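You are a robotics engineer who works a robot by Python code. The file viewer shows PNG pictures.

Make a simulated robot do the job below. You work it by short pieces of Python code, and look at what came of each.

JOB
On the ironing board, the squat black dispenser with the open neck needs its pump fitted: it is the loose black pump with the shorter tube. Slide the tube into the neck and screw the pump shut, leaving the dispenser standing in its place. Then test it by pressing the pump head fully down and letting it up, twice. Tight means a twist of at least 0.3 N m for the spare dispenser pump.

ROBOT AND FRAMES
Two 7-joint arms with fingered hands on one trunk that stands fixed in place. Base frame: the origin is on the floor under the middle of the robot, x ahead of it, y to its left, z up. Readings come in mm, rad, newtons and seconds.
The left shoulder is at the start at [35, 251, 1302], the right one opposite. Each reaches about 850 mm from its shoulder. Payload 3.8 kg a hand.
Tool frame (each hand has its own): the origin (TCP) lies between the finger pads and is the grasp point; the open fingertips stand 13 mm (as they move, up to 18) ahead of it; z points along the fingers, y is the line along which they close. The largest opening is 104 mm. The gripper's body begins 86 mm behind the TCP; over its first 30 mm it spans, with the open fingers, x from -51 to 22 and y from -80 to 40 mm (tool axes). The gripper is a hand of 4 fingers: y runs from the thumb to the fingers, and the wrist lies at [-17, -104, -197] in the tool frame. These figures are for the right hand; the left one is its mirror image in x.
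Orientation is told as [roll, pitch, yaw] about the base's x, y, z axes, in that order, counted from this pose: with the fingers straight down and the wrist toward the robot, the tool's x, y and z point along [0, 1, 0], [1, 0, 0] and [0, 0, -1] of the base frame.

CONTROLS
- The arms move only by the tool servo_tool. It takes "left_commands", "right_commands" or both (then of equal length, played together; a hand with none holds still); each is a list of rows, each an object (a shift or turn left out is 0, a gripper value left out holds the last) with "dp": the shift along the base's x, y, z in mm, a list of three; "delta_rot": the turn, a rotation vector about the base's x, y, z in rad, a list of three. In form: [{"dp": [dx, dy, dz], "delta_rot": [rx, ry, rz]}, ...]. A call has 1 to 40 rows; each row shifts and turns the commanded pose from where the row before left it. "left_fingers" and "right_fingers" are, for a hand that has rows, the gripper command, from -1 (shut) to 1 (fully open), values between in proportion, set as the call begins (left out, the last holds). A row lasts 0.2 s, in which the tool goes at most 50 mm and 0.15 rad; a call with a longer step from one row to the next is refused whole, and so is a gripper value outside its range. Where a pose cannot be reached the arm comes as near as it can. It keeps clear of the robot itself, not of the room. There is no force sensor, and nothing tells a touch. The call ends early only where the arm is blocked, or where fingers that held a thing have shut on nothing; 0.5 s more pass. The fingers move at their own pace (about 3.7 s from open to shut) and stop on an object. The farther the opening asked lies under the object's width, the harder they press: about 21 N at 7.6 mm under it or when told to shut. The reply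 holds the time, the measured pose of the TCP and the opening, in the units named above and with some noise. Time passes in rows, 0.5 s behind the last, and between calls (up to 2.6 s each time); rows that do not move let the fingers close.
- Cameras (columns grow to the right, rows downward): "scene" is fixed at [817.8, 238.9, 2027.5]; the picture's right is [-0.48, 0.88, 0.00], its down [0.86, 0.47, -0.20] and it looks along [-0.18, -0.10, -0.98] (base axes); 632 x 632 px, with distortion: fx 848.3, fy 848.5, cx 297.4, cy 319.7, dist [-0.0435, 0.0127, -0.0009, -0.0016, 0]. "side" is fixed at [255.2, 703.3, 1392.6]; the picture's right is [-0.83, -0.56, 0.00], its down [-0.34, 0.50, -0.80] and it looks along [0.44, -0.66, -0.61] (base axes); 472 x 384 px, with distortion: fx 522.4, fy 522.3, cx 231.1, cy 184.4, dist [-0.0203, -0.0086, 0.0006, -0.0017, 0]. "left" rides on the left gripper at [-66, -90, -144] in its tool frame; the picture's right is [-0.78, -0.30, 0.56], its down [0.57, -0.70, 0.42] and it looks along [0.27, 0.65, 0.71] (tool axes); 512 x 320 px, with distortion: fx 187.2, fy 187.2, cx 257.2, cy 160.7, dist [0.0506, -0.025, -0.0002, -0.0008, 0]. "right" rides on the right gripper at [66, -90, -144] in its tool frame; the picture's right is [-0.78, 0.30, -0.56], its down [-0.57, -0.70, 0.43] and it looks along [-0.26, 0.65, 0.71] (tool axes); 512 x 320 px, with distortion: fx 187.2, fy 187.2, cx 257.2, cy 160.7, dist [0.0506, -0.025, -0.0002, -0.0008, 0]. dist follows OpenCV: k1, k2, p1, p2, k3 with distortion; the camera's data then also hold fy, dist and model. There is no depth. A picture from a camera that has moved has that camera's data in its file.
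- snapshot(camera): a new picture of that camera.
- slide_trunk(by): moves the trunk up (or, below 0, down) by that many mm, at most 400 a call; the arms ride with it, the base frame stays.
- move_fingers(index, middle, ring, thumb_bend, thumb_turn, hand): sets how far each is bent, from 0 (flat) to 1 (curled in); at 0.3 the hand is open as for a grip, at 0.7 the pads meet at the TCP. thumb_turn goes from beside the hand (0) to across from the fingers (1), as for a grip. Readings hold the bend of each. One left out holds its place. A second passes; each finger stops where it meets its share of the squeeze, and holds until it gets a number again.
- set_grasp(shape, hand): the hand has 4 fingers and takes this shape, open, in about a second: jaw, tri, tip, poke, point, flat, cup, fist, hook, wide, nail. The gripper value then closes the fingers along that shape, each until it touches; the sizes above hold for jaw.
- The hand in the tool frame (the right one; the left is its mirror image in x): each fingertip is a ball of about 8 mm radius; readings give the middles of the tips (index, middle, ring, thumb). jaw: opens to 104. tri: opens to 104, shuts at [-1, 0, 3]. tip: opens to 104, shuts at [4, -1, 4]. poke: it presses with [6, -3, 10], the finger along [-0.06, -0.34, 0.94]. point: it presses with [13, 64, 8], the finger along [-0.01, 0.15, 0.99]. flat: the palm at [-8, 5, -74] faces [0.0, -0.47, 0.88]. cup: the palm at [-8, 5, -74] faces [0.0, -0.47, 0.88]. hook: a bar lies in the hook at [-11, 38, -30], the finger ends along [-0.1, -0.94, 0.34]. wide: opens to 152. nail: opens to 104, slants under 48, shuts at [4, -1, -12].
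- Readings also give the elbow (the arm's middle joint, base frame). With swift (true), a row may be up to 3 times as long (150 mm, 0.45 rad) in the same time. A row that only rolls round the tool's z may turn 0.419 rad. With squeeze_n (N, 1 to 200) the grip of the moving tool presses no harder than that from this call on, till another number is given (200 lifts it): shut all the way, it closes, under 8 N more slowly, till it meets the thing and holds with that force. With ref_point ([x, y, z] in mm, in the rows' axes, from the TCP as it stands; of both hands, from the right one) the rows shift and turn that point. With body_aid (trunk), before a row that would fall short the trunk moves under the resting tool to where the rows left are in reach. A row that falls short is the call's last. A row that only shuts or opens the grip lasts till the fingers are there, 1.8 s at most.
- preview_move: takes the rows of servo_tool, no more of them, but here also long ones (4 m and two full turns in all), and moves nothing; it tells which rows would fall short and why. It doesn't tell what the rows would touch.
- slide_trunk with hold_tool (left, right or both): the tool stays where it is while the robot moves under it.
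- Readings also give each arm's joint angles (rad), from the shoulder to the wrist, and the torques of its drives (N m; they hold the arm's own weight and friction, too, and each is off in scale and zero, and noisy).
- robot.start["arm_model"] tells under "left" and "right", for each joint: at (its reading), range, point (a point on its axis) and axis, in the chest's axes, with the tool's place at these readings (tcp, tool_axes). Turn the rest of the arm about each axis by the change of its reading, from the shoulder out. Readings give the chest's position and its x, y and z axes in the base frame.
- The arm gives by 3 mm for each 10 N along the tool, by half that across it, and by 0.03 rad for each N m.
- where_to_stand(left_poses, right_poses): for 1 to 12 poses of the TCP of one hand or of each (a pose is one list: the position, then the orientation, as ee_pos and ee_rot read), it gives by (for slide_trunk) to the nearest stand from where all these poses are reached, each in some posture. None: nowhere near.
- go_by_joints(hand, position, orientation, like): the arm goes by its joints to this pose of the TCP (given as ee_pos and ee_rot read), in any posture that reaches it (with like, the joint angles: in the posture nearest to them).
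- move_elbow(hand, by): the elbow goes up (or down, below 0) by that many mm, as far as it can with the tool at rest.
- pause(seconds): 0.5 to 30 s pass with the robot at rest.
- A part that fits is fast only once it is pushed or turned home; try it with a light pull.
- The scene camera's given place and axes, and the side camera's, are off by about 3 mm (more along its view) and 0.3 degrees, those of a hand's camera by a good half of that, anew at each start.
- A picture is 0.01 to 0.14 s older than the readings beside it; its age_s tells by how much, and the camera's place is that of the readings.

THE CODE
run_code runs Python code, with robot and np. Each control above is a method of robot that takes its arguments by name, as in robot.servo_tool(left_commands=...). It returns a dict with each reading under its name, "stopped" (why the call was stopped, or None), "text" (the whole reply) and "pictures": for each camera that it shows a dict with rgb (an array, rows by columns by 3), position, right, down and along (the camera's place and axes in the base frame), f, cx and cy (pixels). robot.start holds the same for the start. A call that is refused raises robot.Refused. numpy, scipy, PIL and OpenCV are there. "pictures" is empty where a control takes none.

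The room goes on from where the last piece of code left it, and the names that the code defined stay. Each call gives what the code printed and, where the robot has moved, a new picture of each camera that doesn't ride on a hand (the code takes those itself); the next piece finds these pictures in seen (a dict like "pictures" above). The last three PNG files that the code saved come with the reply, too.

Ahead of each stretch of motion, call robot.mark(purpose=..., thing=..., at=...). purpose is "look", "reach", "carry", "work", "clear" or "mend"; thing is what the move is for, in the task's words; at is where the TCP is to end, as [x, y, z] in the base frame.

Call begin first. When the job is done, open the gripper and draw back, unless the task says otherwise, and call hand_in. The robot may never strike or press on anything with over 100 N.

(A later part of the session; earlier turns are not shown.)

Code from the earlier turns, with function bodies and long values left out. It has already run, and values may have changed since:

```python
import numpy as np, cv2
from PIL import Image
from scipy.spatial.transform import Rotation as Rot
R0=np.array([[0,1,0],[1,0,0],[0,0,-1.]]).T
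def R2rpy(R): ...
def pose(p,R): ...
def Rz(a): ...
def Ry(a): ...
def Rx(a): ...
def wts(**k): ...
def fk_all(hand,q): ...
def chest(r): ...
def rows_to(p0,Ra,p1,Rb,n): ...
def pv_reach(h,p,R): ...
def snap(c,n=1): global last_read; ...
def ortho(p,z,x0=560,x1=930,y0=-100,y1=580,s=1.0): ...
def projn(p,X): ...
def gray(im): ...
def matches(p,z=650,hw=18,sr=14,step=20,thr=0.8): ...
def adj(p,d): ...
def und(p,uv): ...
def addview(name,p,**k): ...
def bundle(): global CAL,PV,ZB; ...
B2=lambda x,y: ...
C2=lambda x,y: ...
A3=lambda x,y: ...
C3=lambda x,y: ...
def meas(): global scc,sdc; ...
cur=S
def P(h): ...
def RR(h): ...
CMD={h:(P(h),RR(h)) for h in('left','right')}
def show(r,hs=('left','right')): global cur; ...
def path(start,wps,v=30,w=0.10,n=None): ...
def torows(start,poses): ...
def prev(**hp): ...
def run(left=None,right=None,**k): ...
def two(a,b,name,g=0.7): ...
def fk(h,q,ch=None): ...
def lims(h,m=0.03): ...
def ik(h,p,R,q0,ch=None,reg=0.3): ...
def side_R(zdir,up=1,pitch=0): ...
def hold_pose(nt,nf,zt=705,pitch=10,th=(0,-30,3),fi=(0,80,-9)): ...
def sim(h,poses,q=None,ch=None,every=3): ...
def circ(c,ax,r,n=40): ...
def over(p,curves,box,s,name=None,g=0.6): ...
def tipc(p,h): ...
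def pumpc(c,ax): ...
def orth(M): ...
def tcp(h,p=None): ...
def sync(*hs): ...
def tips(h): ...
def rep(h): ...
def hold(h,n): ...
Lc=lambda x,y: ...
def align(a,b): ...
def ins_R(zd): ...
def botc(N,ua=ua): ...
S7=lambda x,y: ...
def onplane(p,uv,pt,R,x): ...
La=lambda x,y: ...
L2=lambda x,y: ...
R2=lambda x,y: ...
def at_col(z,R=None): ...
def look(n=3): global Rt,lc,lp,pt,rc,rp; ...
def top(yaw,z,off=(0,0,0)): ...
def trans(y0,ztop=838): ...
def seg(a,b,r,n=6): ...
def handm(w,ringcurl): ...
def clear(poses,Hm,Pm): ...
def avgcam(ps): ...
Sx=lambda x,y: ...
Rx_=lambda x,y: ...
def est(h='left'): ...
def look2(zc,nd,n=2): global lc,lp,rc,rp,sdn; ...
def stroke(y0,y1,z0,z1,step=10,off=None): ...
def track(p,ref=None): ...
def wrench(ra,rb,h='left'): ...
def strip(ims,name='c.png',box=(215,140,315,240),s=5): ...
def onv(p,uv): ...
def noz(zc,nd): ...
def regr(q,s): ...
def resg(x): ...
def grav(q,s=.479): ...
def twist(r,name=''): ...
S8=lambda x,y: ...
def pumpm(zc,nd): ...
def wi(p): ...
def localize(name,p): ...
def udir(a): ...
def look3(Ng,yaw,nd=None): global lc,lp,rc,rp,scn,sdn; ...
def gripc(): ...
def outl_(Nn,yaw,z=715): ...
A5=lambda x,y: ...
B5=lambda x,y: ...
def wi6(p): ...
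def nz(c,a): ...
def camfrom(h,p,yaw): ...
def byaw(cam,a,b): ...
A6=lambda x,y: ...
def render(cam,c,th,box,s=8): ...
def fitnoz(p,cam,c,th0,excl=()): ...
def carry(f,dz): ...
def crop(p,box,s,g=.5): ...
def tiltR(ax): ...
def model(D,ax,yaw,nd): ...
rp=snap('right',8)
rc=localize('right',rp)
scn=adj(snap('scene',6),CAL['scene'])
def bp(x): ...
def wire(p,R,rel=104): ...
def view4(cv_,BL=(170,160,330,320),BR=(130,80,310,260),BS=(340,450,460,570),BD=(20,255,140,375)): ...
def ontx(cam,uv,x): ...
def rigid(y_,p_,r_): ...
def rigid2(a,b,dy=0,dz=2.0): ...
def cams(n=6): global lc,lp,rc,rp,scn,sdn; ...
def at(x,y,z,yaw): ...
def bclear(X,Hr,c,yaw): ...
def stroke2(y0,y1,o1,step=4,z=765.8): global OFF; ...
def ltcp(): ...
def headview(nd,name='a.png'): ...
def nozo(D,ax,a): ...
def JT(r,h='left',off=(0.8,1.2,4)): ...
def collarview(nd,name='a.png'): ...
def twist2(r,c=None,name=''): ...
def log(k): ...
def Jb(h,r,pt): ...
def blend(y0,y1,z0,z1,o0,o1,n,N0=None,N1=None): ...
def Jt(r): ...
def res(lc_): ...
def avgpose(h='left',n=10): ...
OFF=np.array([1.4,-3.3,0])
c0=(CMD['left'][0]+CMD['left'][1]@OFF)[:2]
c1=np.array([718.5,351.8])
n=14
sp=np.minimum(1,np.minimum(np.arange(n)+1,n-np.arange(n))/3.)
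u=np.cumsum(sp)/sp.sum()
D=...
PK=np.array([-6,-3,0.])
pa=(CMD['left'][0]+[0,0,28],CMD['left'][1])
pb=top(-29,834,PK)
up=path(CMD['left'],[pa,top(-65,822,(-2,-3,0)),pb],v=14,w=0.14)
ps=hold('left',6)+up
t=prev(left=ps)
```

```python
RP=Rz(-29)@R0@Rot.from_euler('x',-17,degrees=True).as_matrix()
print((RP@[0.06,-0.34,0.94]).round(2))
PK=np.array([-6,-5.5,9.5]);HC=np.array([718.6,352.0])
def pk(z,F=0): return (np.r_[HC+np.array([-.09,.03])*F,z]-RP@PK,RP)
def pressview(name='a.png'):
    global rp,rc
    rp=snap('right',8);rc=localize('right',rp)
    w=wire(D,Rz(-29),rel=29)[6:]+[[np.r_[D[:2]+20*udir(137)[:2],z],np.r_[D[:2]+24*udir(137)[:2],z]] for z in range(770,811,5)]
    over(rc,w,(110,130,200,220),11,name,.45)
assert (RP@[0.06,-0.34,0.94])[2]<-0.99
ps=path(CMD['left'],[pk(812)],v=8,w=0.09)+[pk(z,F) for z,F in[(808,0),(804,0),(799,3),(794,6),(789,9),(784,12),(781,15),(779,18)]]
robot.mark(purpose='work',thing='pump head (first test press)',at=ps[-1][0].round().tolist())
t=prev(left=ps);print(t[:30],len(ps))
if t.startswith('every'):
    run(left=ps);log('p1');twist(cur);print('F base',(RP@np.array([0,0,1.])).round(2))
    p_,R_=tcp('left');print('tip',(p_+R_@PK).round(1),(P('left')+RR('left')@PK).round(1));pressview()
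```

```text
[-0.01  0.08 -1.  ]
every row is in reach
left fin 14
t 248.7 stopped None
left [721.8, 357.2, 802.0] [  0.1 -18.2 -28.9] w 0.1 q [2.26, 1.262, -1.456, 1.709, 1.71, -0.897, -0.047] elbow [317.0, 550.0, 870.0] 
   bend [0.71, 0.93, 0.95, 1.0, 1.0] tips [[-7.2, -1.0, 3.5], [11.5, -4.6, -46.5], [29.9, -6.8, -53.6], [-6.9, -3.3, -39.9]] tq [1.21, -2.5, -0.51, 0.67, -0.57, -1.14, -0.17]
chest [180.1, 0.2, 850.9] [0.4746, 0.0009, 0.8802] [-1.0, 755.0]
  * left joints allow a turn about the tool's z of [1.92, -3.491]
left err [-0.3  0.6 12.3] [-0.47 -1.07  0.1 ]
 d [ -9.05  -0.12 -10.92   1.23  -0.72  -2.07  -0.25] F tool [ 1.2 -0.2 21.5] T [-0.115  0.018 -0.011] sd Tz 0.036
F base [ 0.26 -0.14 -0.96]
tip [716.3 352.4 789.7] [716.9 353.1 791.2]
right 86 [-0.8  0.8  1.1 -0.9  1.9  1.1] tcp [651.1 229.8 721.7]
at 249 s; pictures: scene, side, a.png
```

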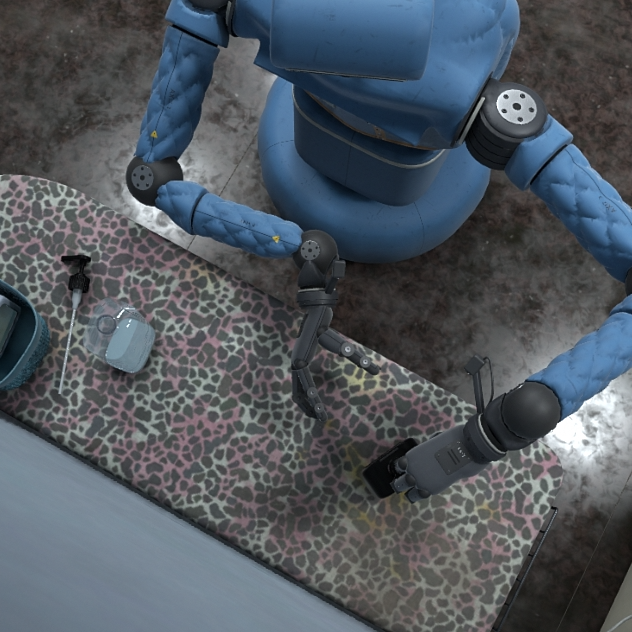

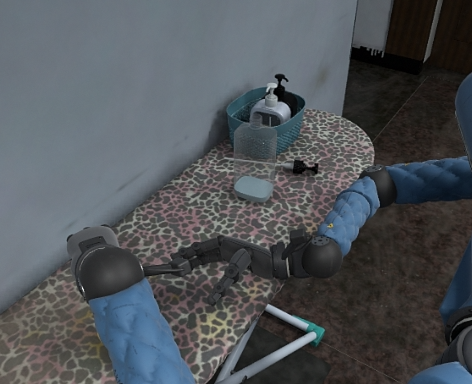

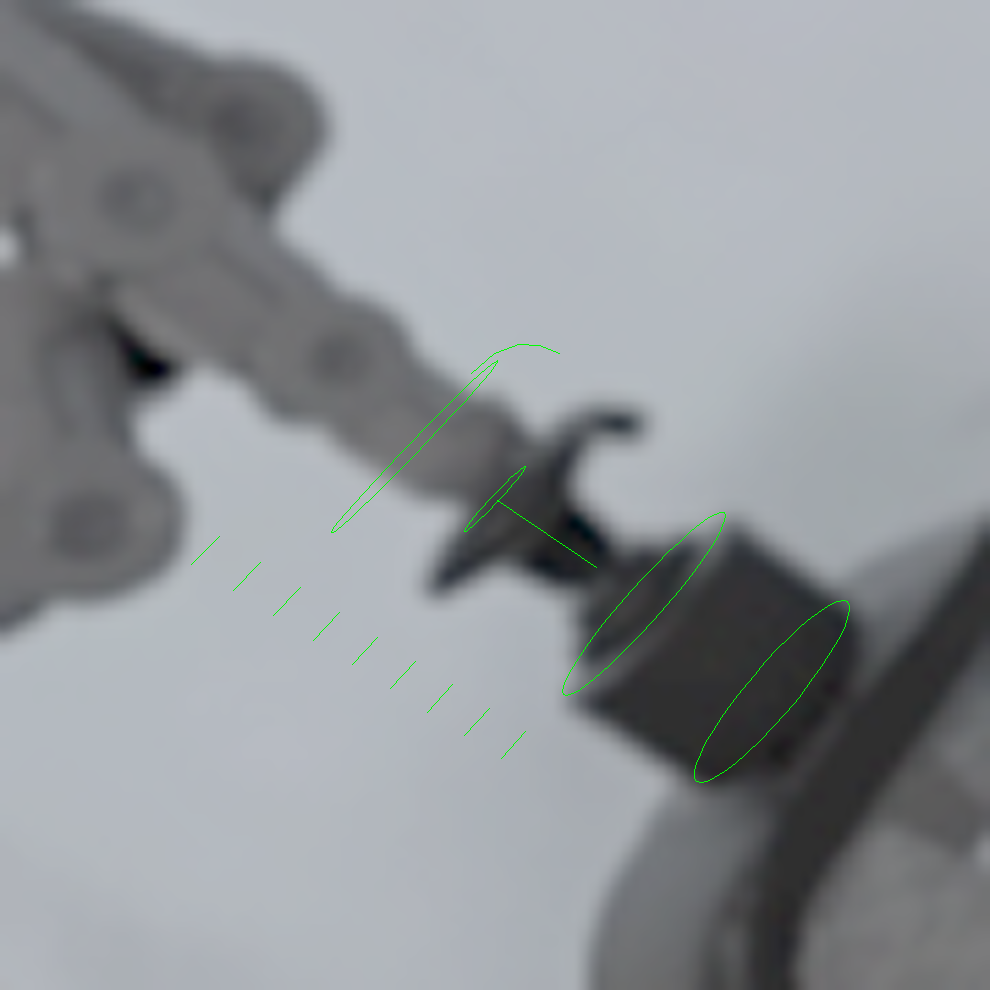

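```python
im1=rp['rgb'].copy();im0=None
def pk(z,F=0): return (np.r_[HC+np.array([-.14,.055])*F,z]-RP@PK,RP)
ps=[pk(776,24),pk(773,30)]
run(left=ps);log('p1b');twist(cur)
p_,R_=tcp('left');print('tip',(p_+R_@PK).round(1),(P('left')+RR('left')@PK).round(1));pressview()
im2=rp['rgb'].copy()
def big(im,box=(135,155,195,210),s=14): return np.array(Image.fromarray(im).crop(box).resize(((box[2]-box[0])*s,(box[3]-box[1])*s),Image.BICUBIC).convert('L'))
a_,b_=big(im1),big(im2)
Image.fromarray((255*(np.dstack([a_,b_,b_])/255.)**.5).astype(np.uint8)).save('b.png')
```

```text
t 249.4 stopped None
left [719.7, 357.6, 802.2] [  0.2 -18.7 -28.9] w 0.1 q [2.253, 1.276, -1.452, 1.723, 1.709, -0.885, -0.047] elbow [314.7, 550.8, 868.3] 
   bend [0.7, 0.93, 0.95, 1.0, 1.0] tips [[-6.6, 1.7, 4.2], [11.5, -4.6, -46.5], [29.9, -6.8, -53.6], [-6.9, -3.3, -39.9]] tq [-1.97, -2.69, -5.0, 1.25, -0.13, -2.24, -0.27]
chest [179.7, 0.0, 851.0] [0.4741, 0.0006, 0.8805] [-1.0, 755.0]
  * left joints allow a turn about the tool's z of [2.443, -3.316]
left err [ 0.2 -0.1 18.5] [-0.65 -1.62  0.14]
 d [-12.08  -0.37 -15.41   1.81  -0.28  -3.18  -0.35] F tool [-0.7 -2.8 28.1] T [-0.19  -0.028  0.102] sd Tz 0.036
tip [714.4 354.1 790.1] [714.9 353.4 791.4]
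right 114 [-0.8 -0.7  0.4 -2.5  2.2 -2.1] tcp [650.8 229.7 722. ]
at 249 s; pictures: scene, side, a.png, b.png
```

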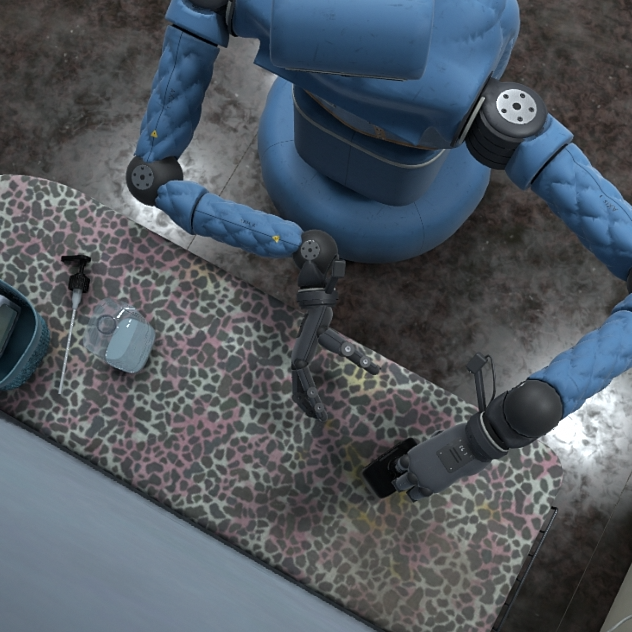

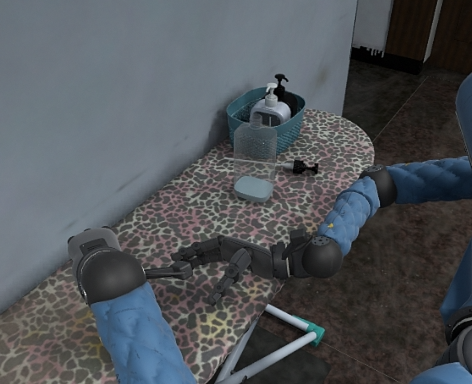

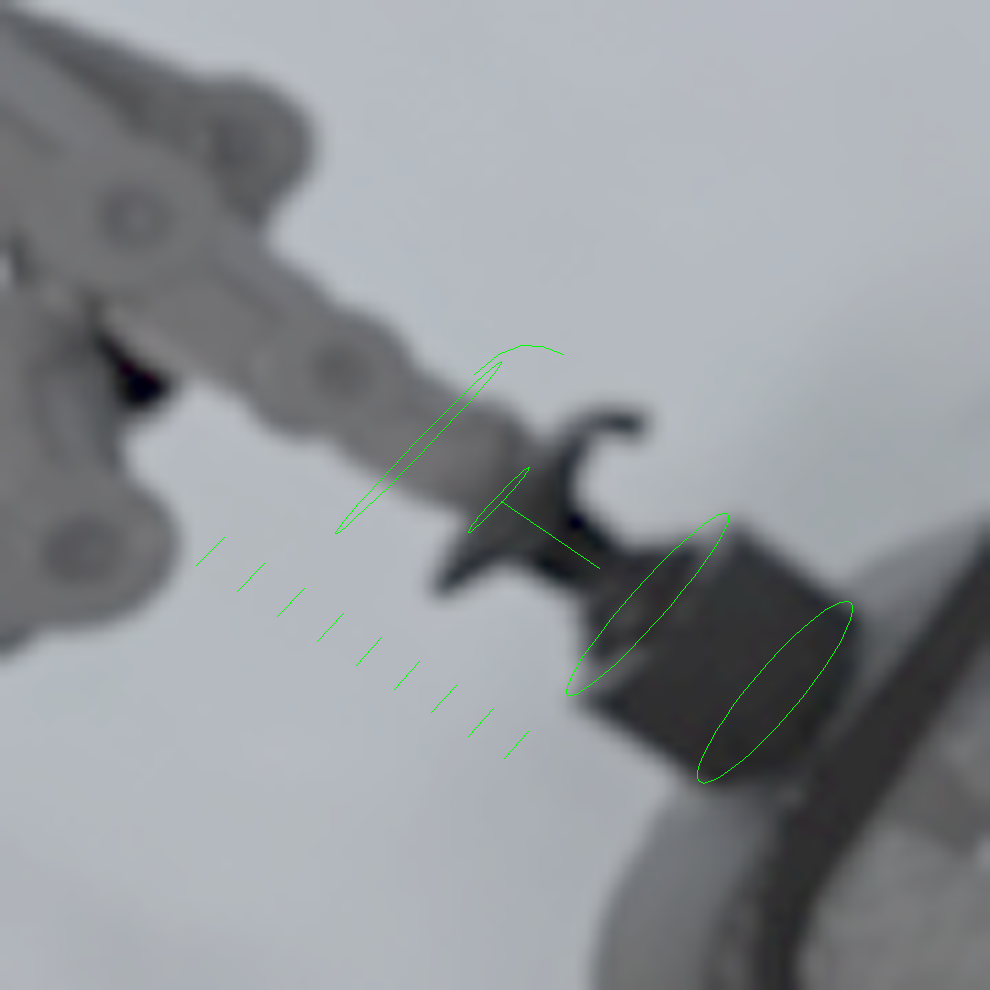

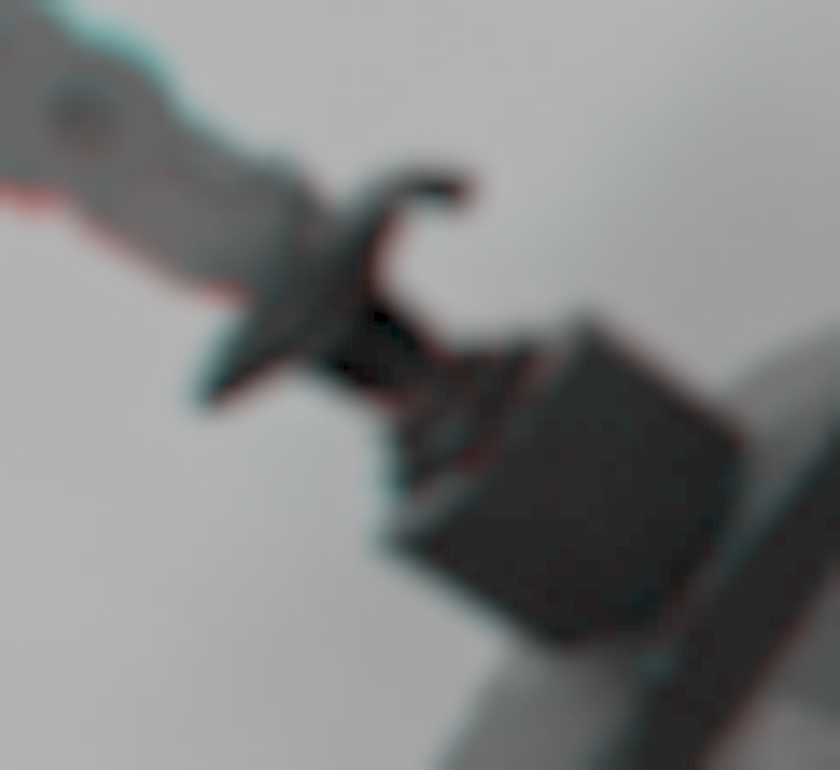

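```python
ps=[pk(z,F) for z,F in[(777,24),(784,15),(792,8),(800,3),(807,0),(812,0)]]
robot.mark(purpose='work',thing='pump head (let it up)',at=ps[-1][0].round().tolist())
run(left=ps);log('u1');twist(cur);pressview()
```

```text
t 251.4 stopped None
left [721.2, 355.1, 822.5] [  0.3 -17.  -29. ] w 0.1 q [2.318, 1.232, -1.457, 1.677, 1.724, -0.969, -0.042] elbow [325.1, 546.5, 879.7] 
   bend [0.71, 0.93, 0.95, 1.0, 1.0] tips [[-6.3, 0.7, 3.0], [11.5, -4.6, -46.5], [29.9, -6.8, -53.6], [-6.9, -3.3, -39.9]] tq [10.35, -3.37, 10.69, -0.21, 0.14, 0.83, 0.05]
chest [182.3, 1.5, 850.9] [0.4753, 0.0015, 0.8798] [-1.0, 755.0]
  * left joints allow a turn about the tool's z of [1.745, -3.316]
left err [-2.5 -0.9 -0.2] [ 0.28 -0.17  0.11]
 d [-0.08 -0.42  0.45  0.45  0.   -0.09 -0.03] F tool [-0.5 -0.1 -0.1] T [0.039 0.021 0.048] sd Tz 0.035
right 114 [-1.  -0.2 -0.4 -2.9  0.5  0.1] tcp [651.4 230.1 721.9]
at 251 s; pictures: scene, side, a.png
```

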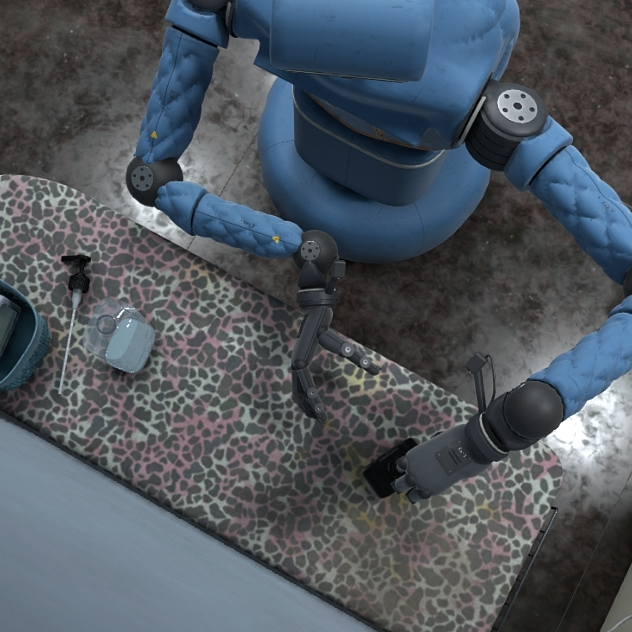

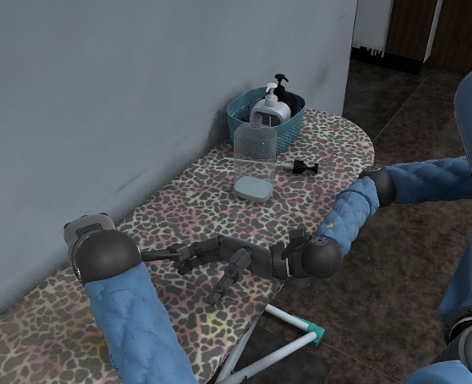

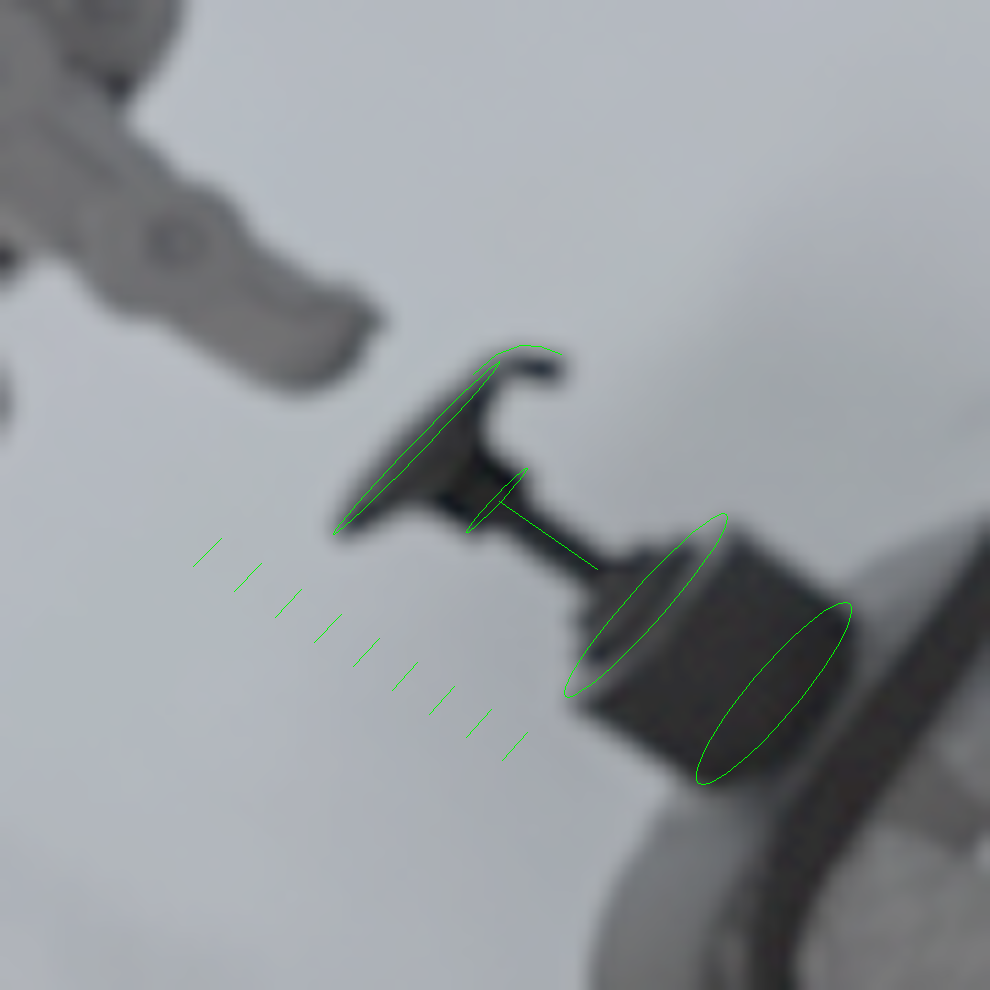

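```python
ps=[pk(z,F) for z,F in[(808,0),(803,0),(797,4),(791,9),(785,15),(779,21),(775,27),(773,30)]]
robot.mark(purpose='work',thing='pump head (second test press)',at=ps[-1][0].round().tolist())
run(left=ps);log('p2');twist(cur);pressview()
p_,R_=tcp('left');print('tip',(p_+R_@PK).round(1),(P('left')+RR('left')@PK).round(1))
im3=rp['rgb'].copy();a_,b_=big(im2),big(im3)
Image.fromarray((255*(np.dstack([a_,b_,b_])/255.)**.5).astype(np.uint8)).save('b.png')
```

```text
t 253.5 stopped None
left [720.3, 356.7, 801.1] [  0.3 -18.7 -28.9] w 0.1 q [2.25, 1.271, -1.456, 1.721, 1.705, -0.88, -0.045] elbow [316.6, 551.6, 868.5] 
   bend [0.7, 0.93, 0.95, 1.0, 1.0] tips [[-6.4, 3.0, 4.7], [11.5, -4.6, -46.5], [29.9, -6.8, -53.6], [-6.8, -3.6, -39.7]] tq [-0.69, -1.89, -4.48, 0.8, -0.21, -2.5, -0.25]
chest [180.8, -0.2, 851.2] [0.4732, 0.0004, 0.881] [-1.0, 755.0]
  * left joints allow a turn about the tool's z of [2.443, -3.316]
left err [ 0.8 -1.  17.4] [-0.53 -1.63  0.23]
 d [-10.87   0.39 -14.91   1.35  -0.35  -3.44  -0.33] F tool [-0.3 -5.1 25.5] T [-0.135 -0.021  0.049] sd Tz 0.036
right 114 [-0.9 -0.1 -0.3 -3.   0.5  0.2] tcp [651.1 229.7 721.5]
tip [715.  351.7 788.2] [715.5 352.5 790.3]
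at 253 s; pictures: scene, side, a.png, b.png
```

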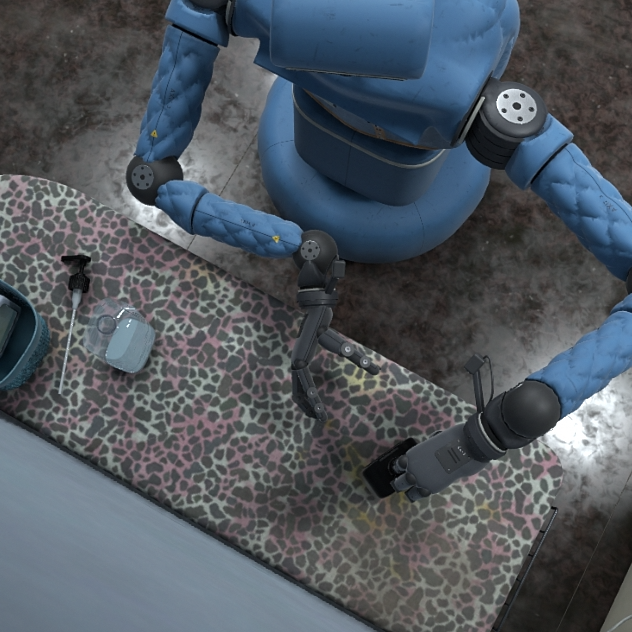

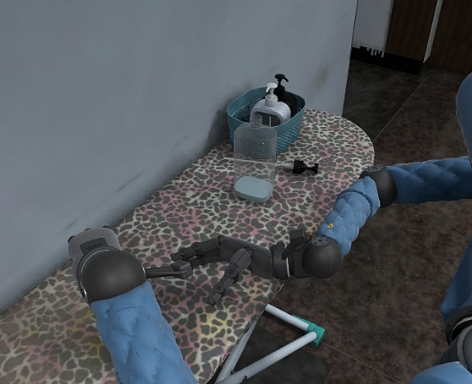

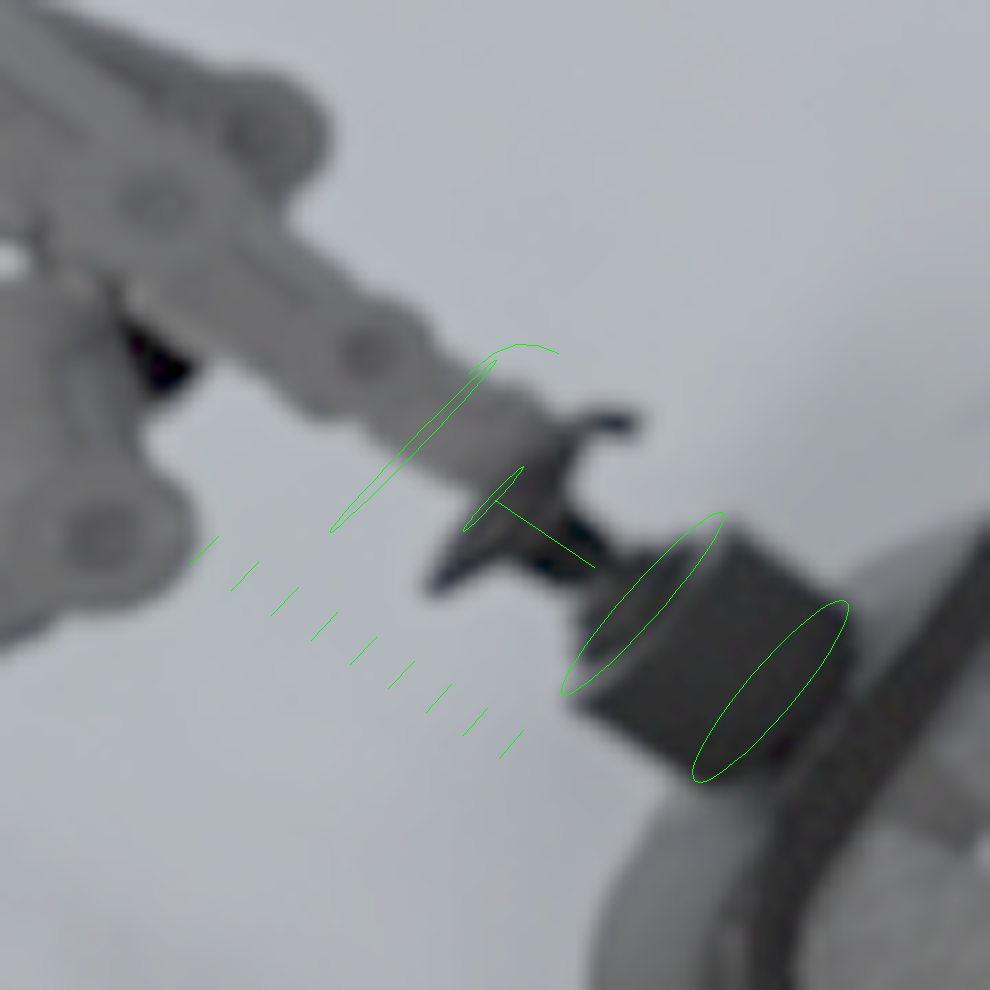

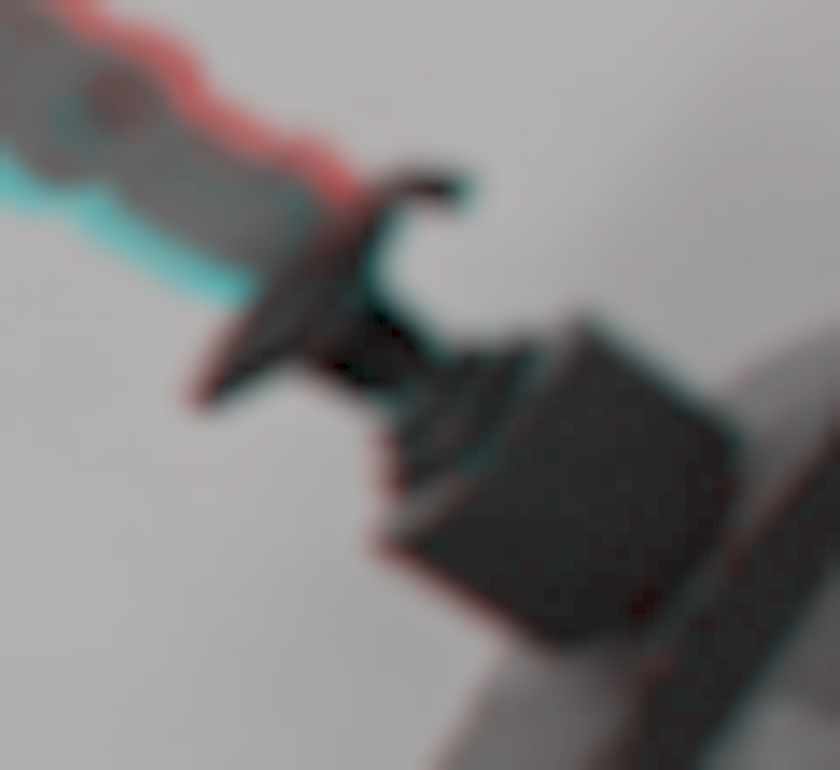

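```python
pl=[pk(z,F) for z,F in[(777,24),(784,15),(792,8),(800,3),(808,0),(817,0)]]
pl+=path(pl[-1],[(pl[-1][0]+[-15,3,45],RP),((600,375,930),RP)],v=25)
pr=hold('right',6)+path(CMD['right'],[((605,150,790),CMD['right'][1])],n=len(pl)-6)
robot.mark(purpose='clear',thing='pump head and dispenser',at=[600,375,930])
t=prev(left=pl,right=pr);print(t[:400],len(pl))
if t.startswith('every'):
    run(left=pl,right=pr,right_fingers=1);log('end')
    r=robot.set_grasp(shape='jaw',hand='left');show(r,['left'])
    cams();view4(wire(D,Rz(-29),rel=29),(200,40,380,220),(110,130,270,290),(330,400,450,520),(70,255,190,375))
    s0=robot.start['pictures'];Image.fromarray(np.hstack([s0['scene']['rgb'],scn['rgb']])).save('a.png')
```

```text
every row is in reach
left fingertips at the last pose, as now bent (base frame): [[600.0, 367.0, 928.0], [590.0, 393.0, 974.0], [594.0, 412.0, 980.0], [584.0, 376.0, 968.0]]
right fingertips at the last pose, as now bent (base frame): [[658.0, 139.0, 798.0], [656.0, 135.0, 776.0], [654.0, 128.0, 754.0], [553.0, 175.0, 787.0]] 15
t 257.7 stopped None
left [599.2, 372.5, 929.9] [  0.3 -17.  -28.9] w 0.1 q [2.58, 1.395, -1.309, 1.843, 1.852, -1.33, 0.066] elbow [266.9, 564.3, 891.8] 
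   bend [0.71, 0.93, 0.95, 1.0, 1.0] tips [[-7.3, 0.2, 3.1], [11.5, -4.6, -46.5], [29.9, -6.8, -53.6], [-6.8, -3.6, -39.7]] tq [7.41, -6.29, 8.6, -1.07, -0.01, 0.75, 0.06]
right [606.7, 151.3, 787.5] [ 79.1   0.2 -20.6] w 95.2 q [1.637, 0.161, -1.332, 2.138, -0.052, -1.389, 2.632] elbow [491.2, -270.5, 714.2] 
   bend [0.31, 0.3, 0.3, 0.36, 0.97] tips [[12.0, 57.9, 2.7], [-11.4, 60.3, 3.9], [-34.5, 59.7, 0.7], [0.3, -59.9, 1.1]] tq [12.99, -1.8, 7.51, 3.08, -0.96, 0.46, 0.0]
chest [183.7, 1.4, 849.0] [0.4764, 0.0014, 0.8792] [-1.0, 755.0]
  * left joints allow a turn about the tool's z of [1.571, -1.745]
  * right joints allow a turn about the tool's z of [1.571, -4.363]
left err [-0.8 -2.5 -0.1] [ 0.28 -0.17  0.17]
right err [ 1.7  1.3 -2.5] [0.23 0.11 0.14]
t 258.6 stopped None
left [599.2, 372.4, 930.0] [  0.3 -17.  -28.9] w 91.0 q [2.58, 1.393, -1.309, 1.843, 1.852, -1.33, 0.066] elbow [266.9, 564.3, 891.8] 
   bend [0.33, 0.35, 0.36, 0.37, 0.98] tips [[-12.0, 53.6, 4.0], [11.2, 52.4, 4.2], [33.9, 50.9, 1.0], [-1.3, -56.8, 2.3]] tq [6.95, -5.77, 8.48, -0.91, -0.02, 0.89, 0.07]
chest [183.7, 1.4, 849.0] [0.4764, 0.0013, 0.8792] [-1.0, 755.0]
left 283 [ 0.1  0.5  1.1 -0.7  0.1  0.6] tcp [600.5 373.  927.8]
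right 72 [-0.6  0.6  0.3 -2.9  1.7  0.1] tcp [605.8 152.2 786.6]
at 259 s; pictures: scene, side, b.png, c.png, a.png
```

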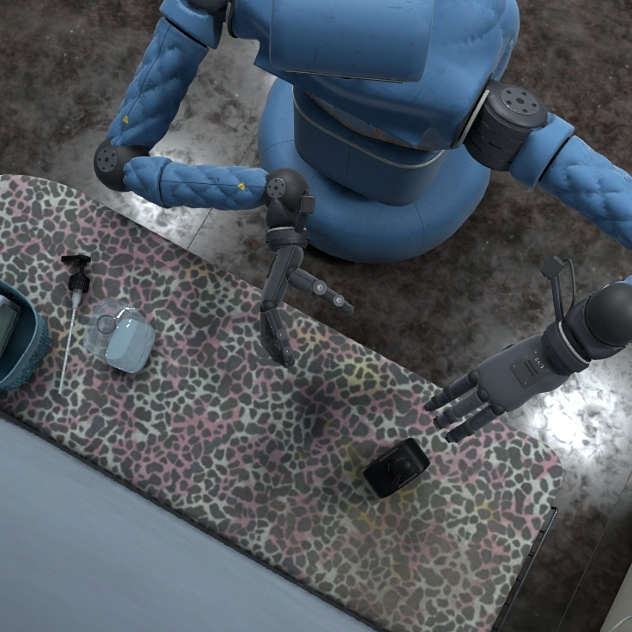

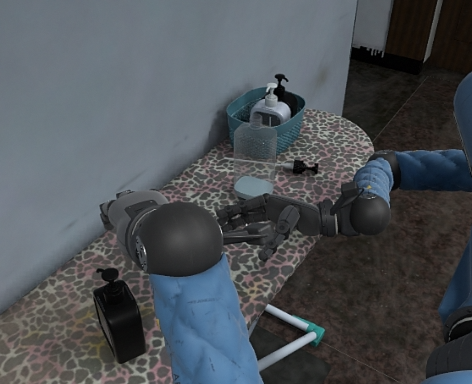

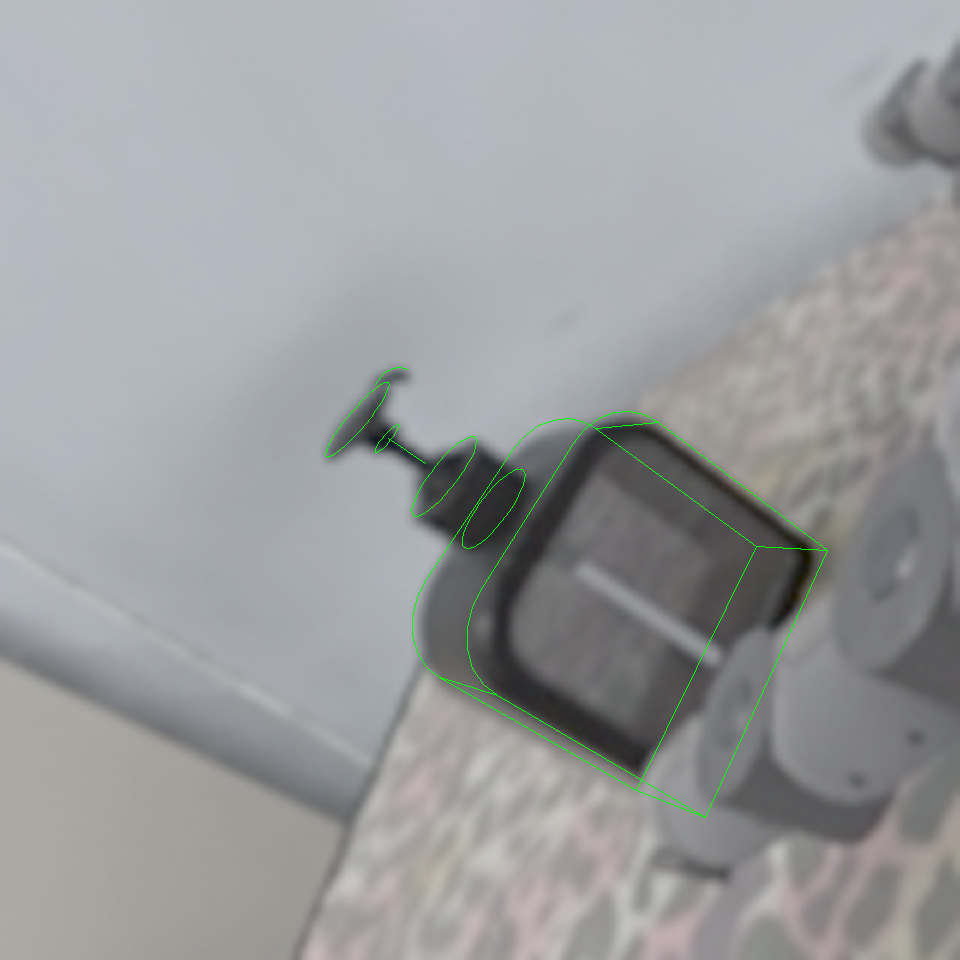

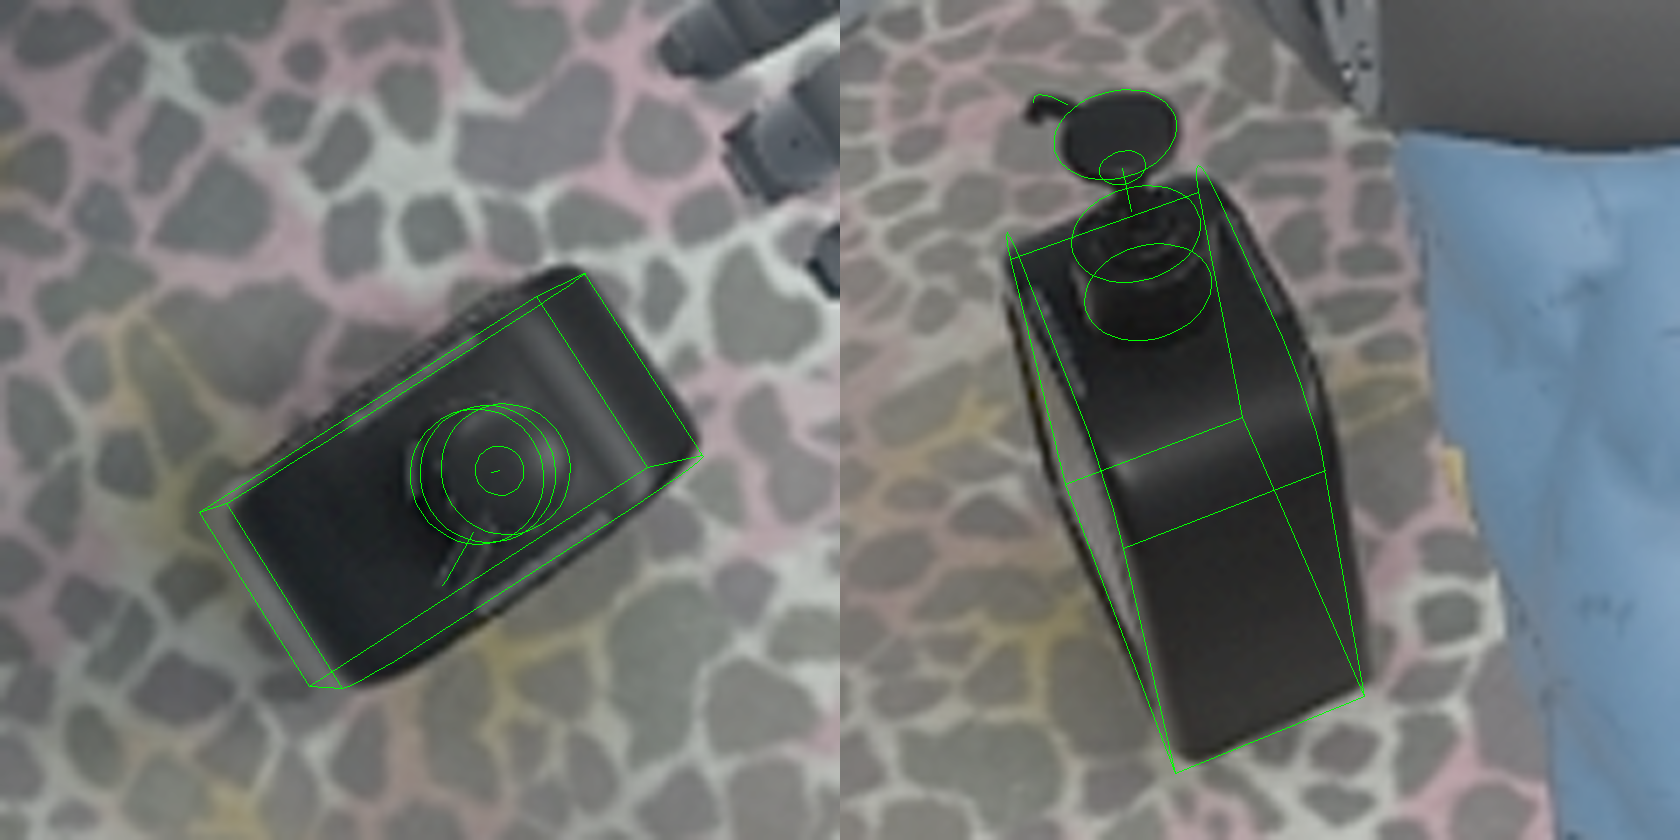

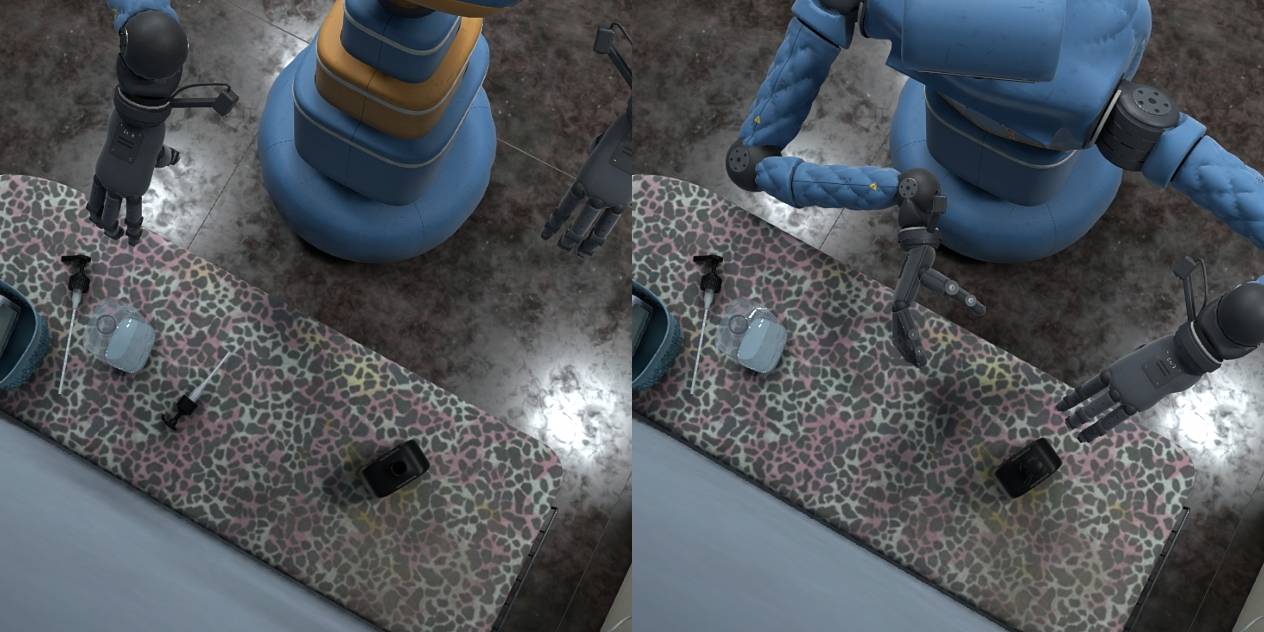

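Request:
hand_in()

```text
Handed in.
```

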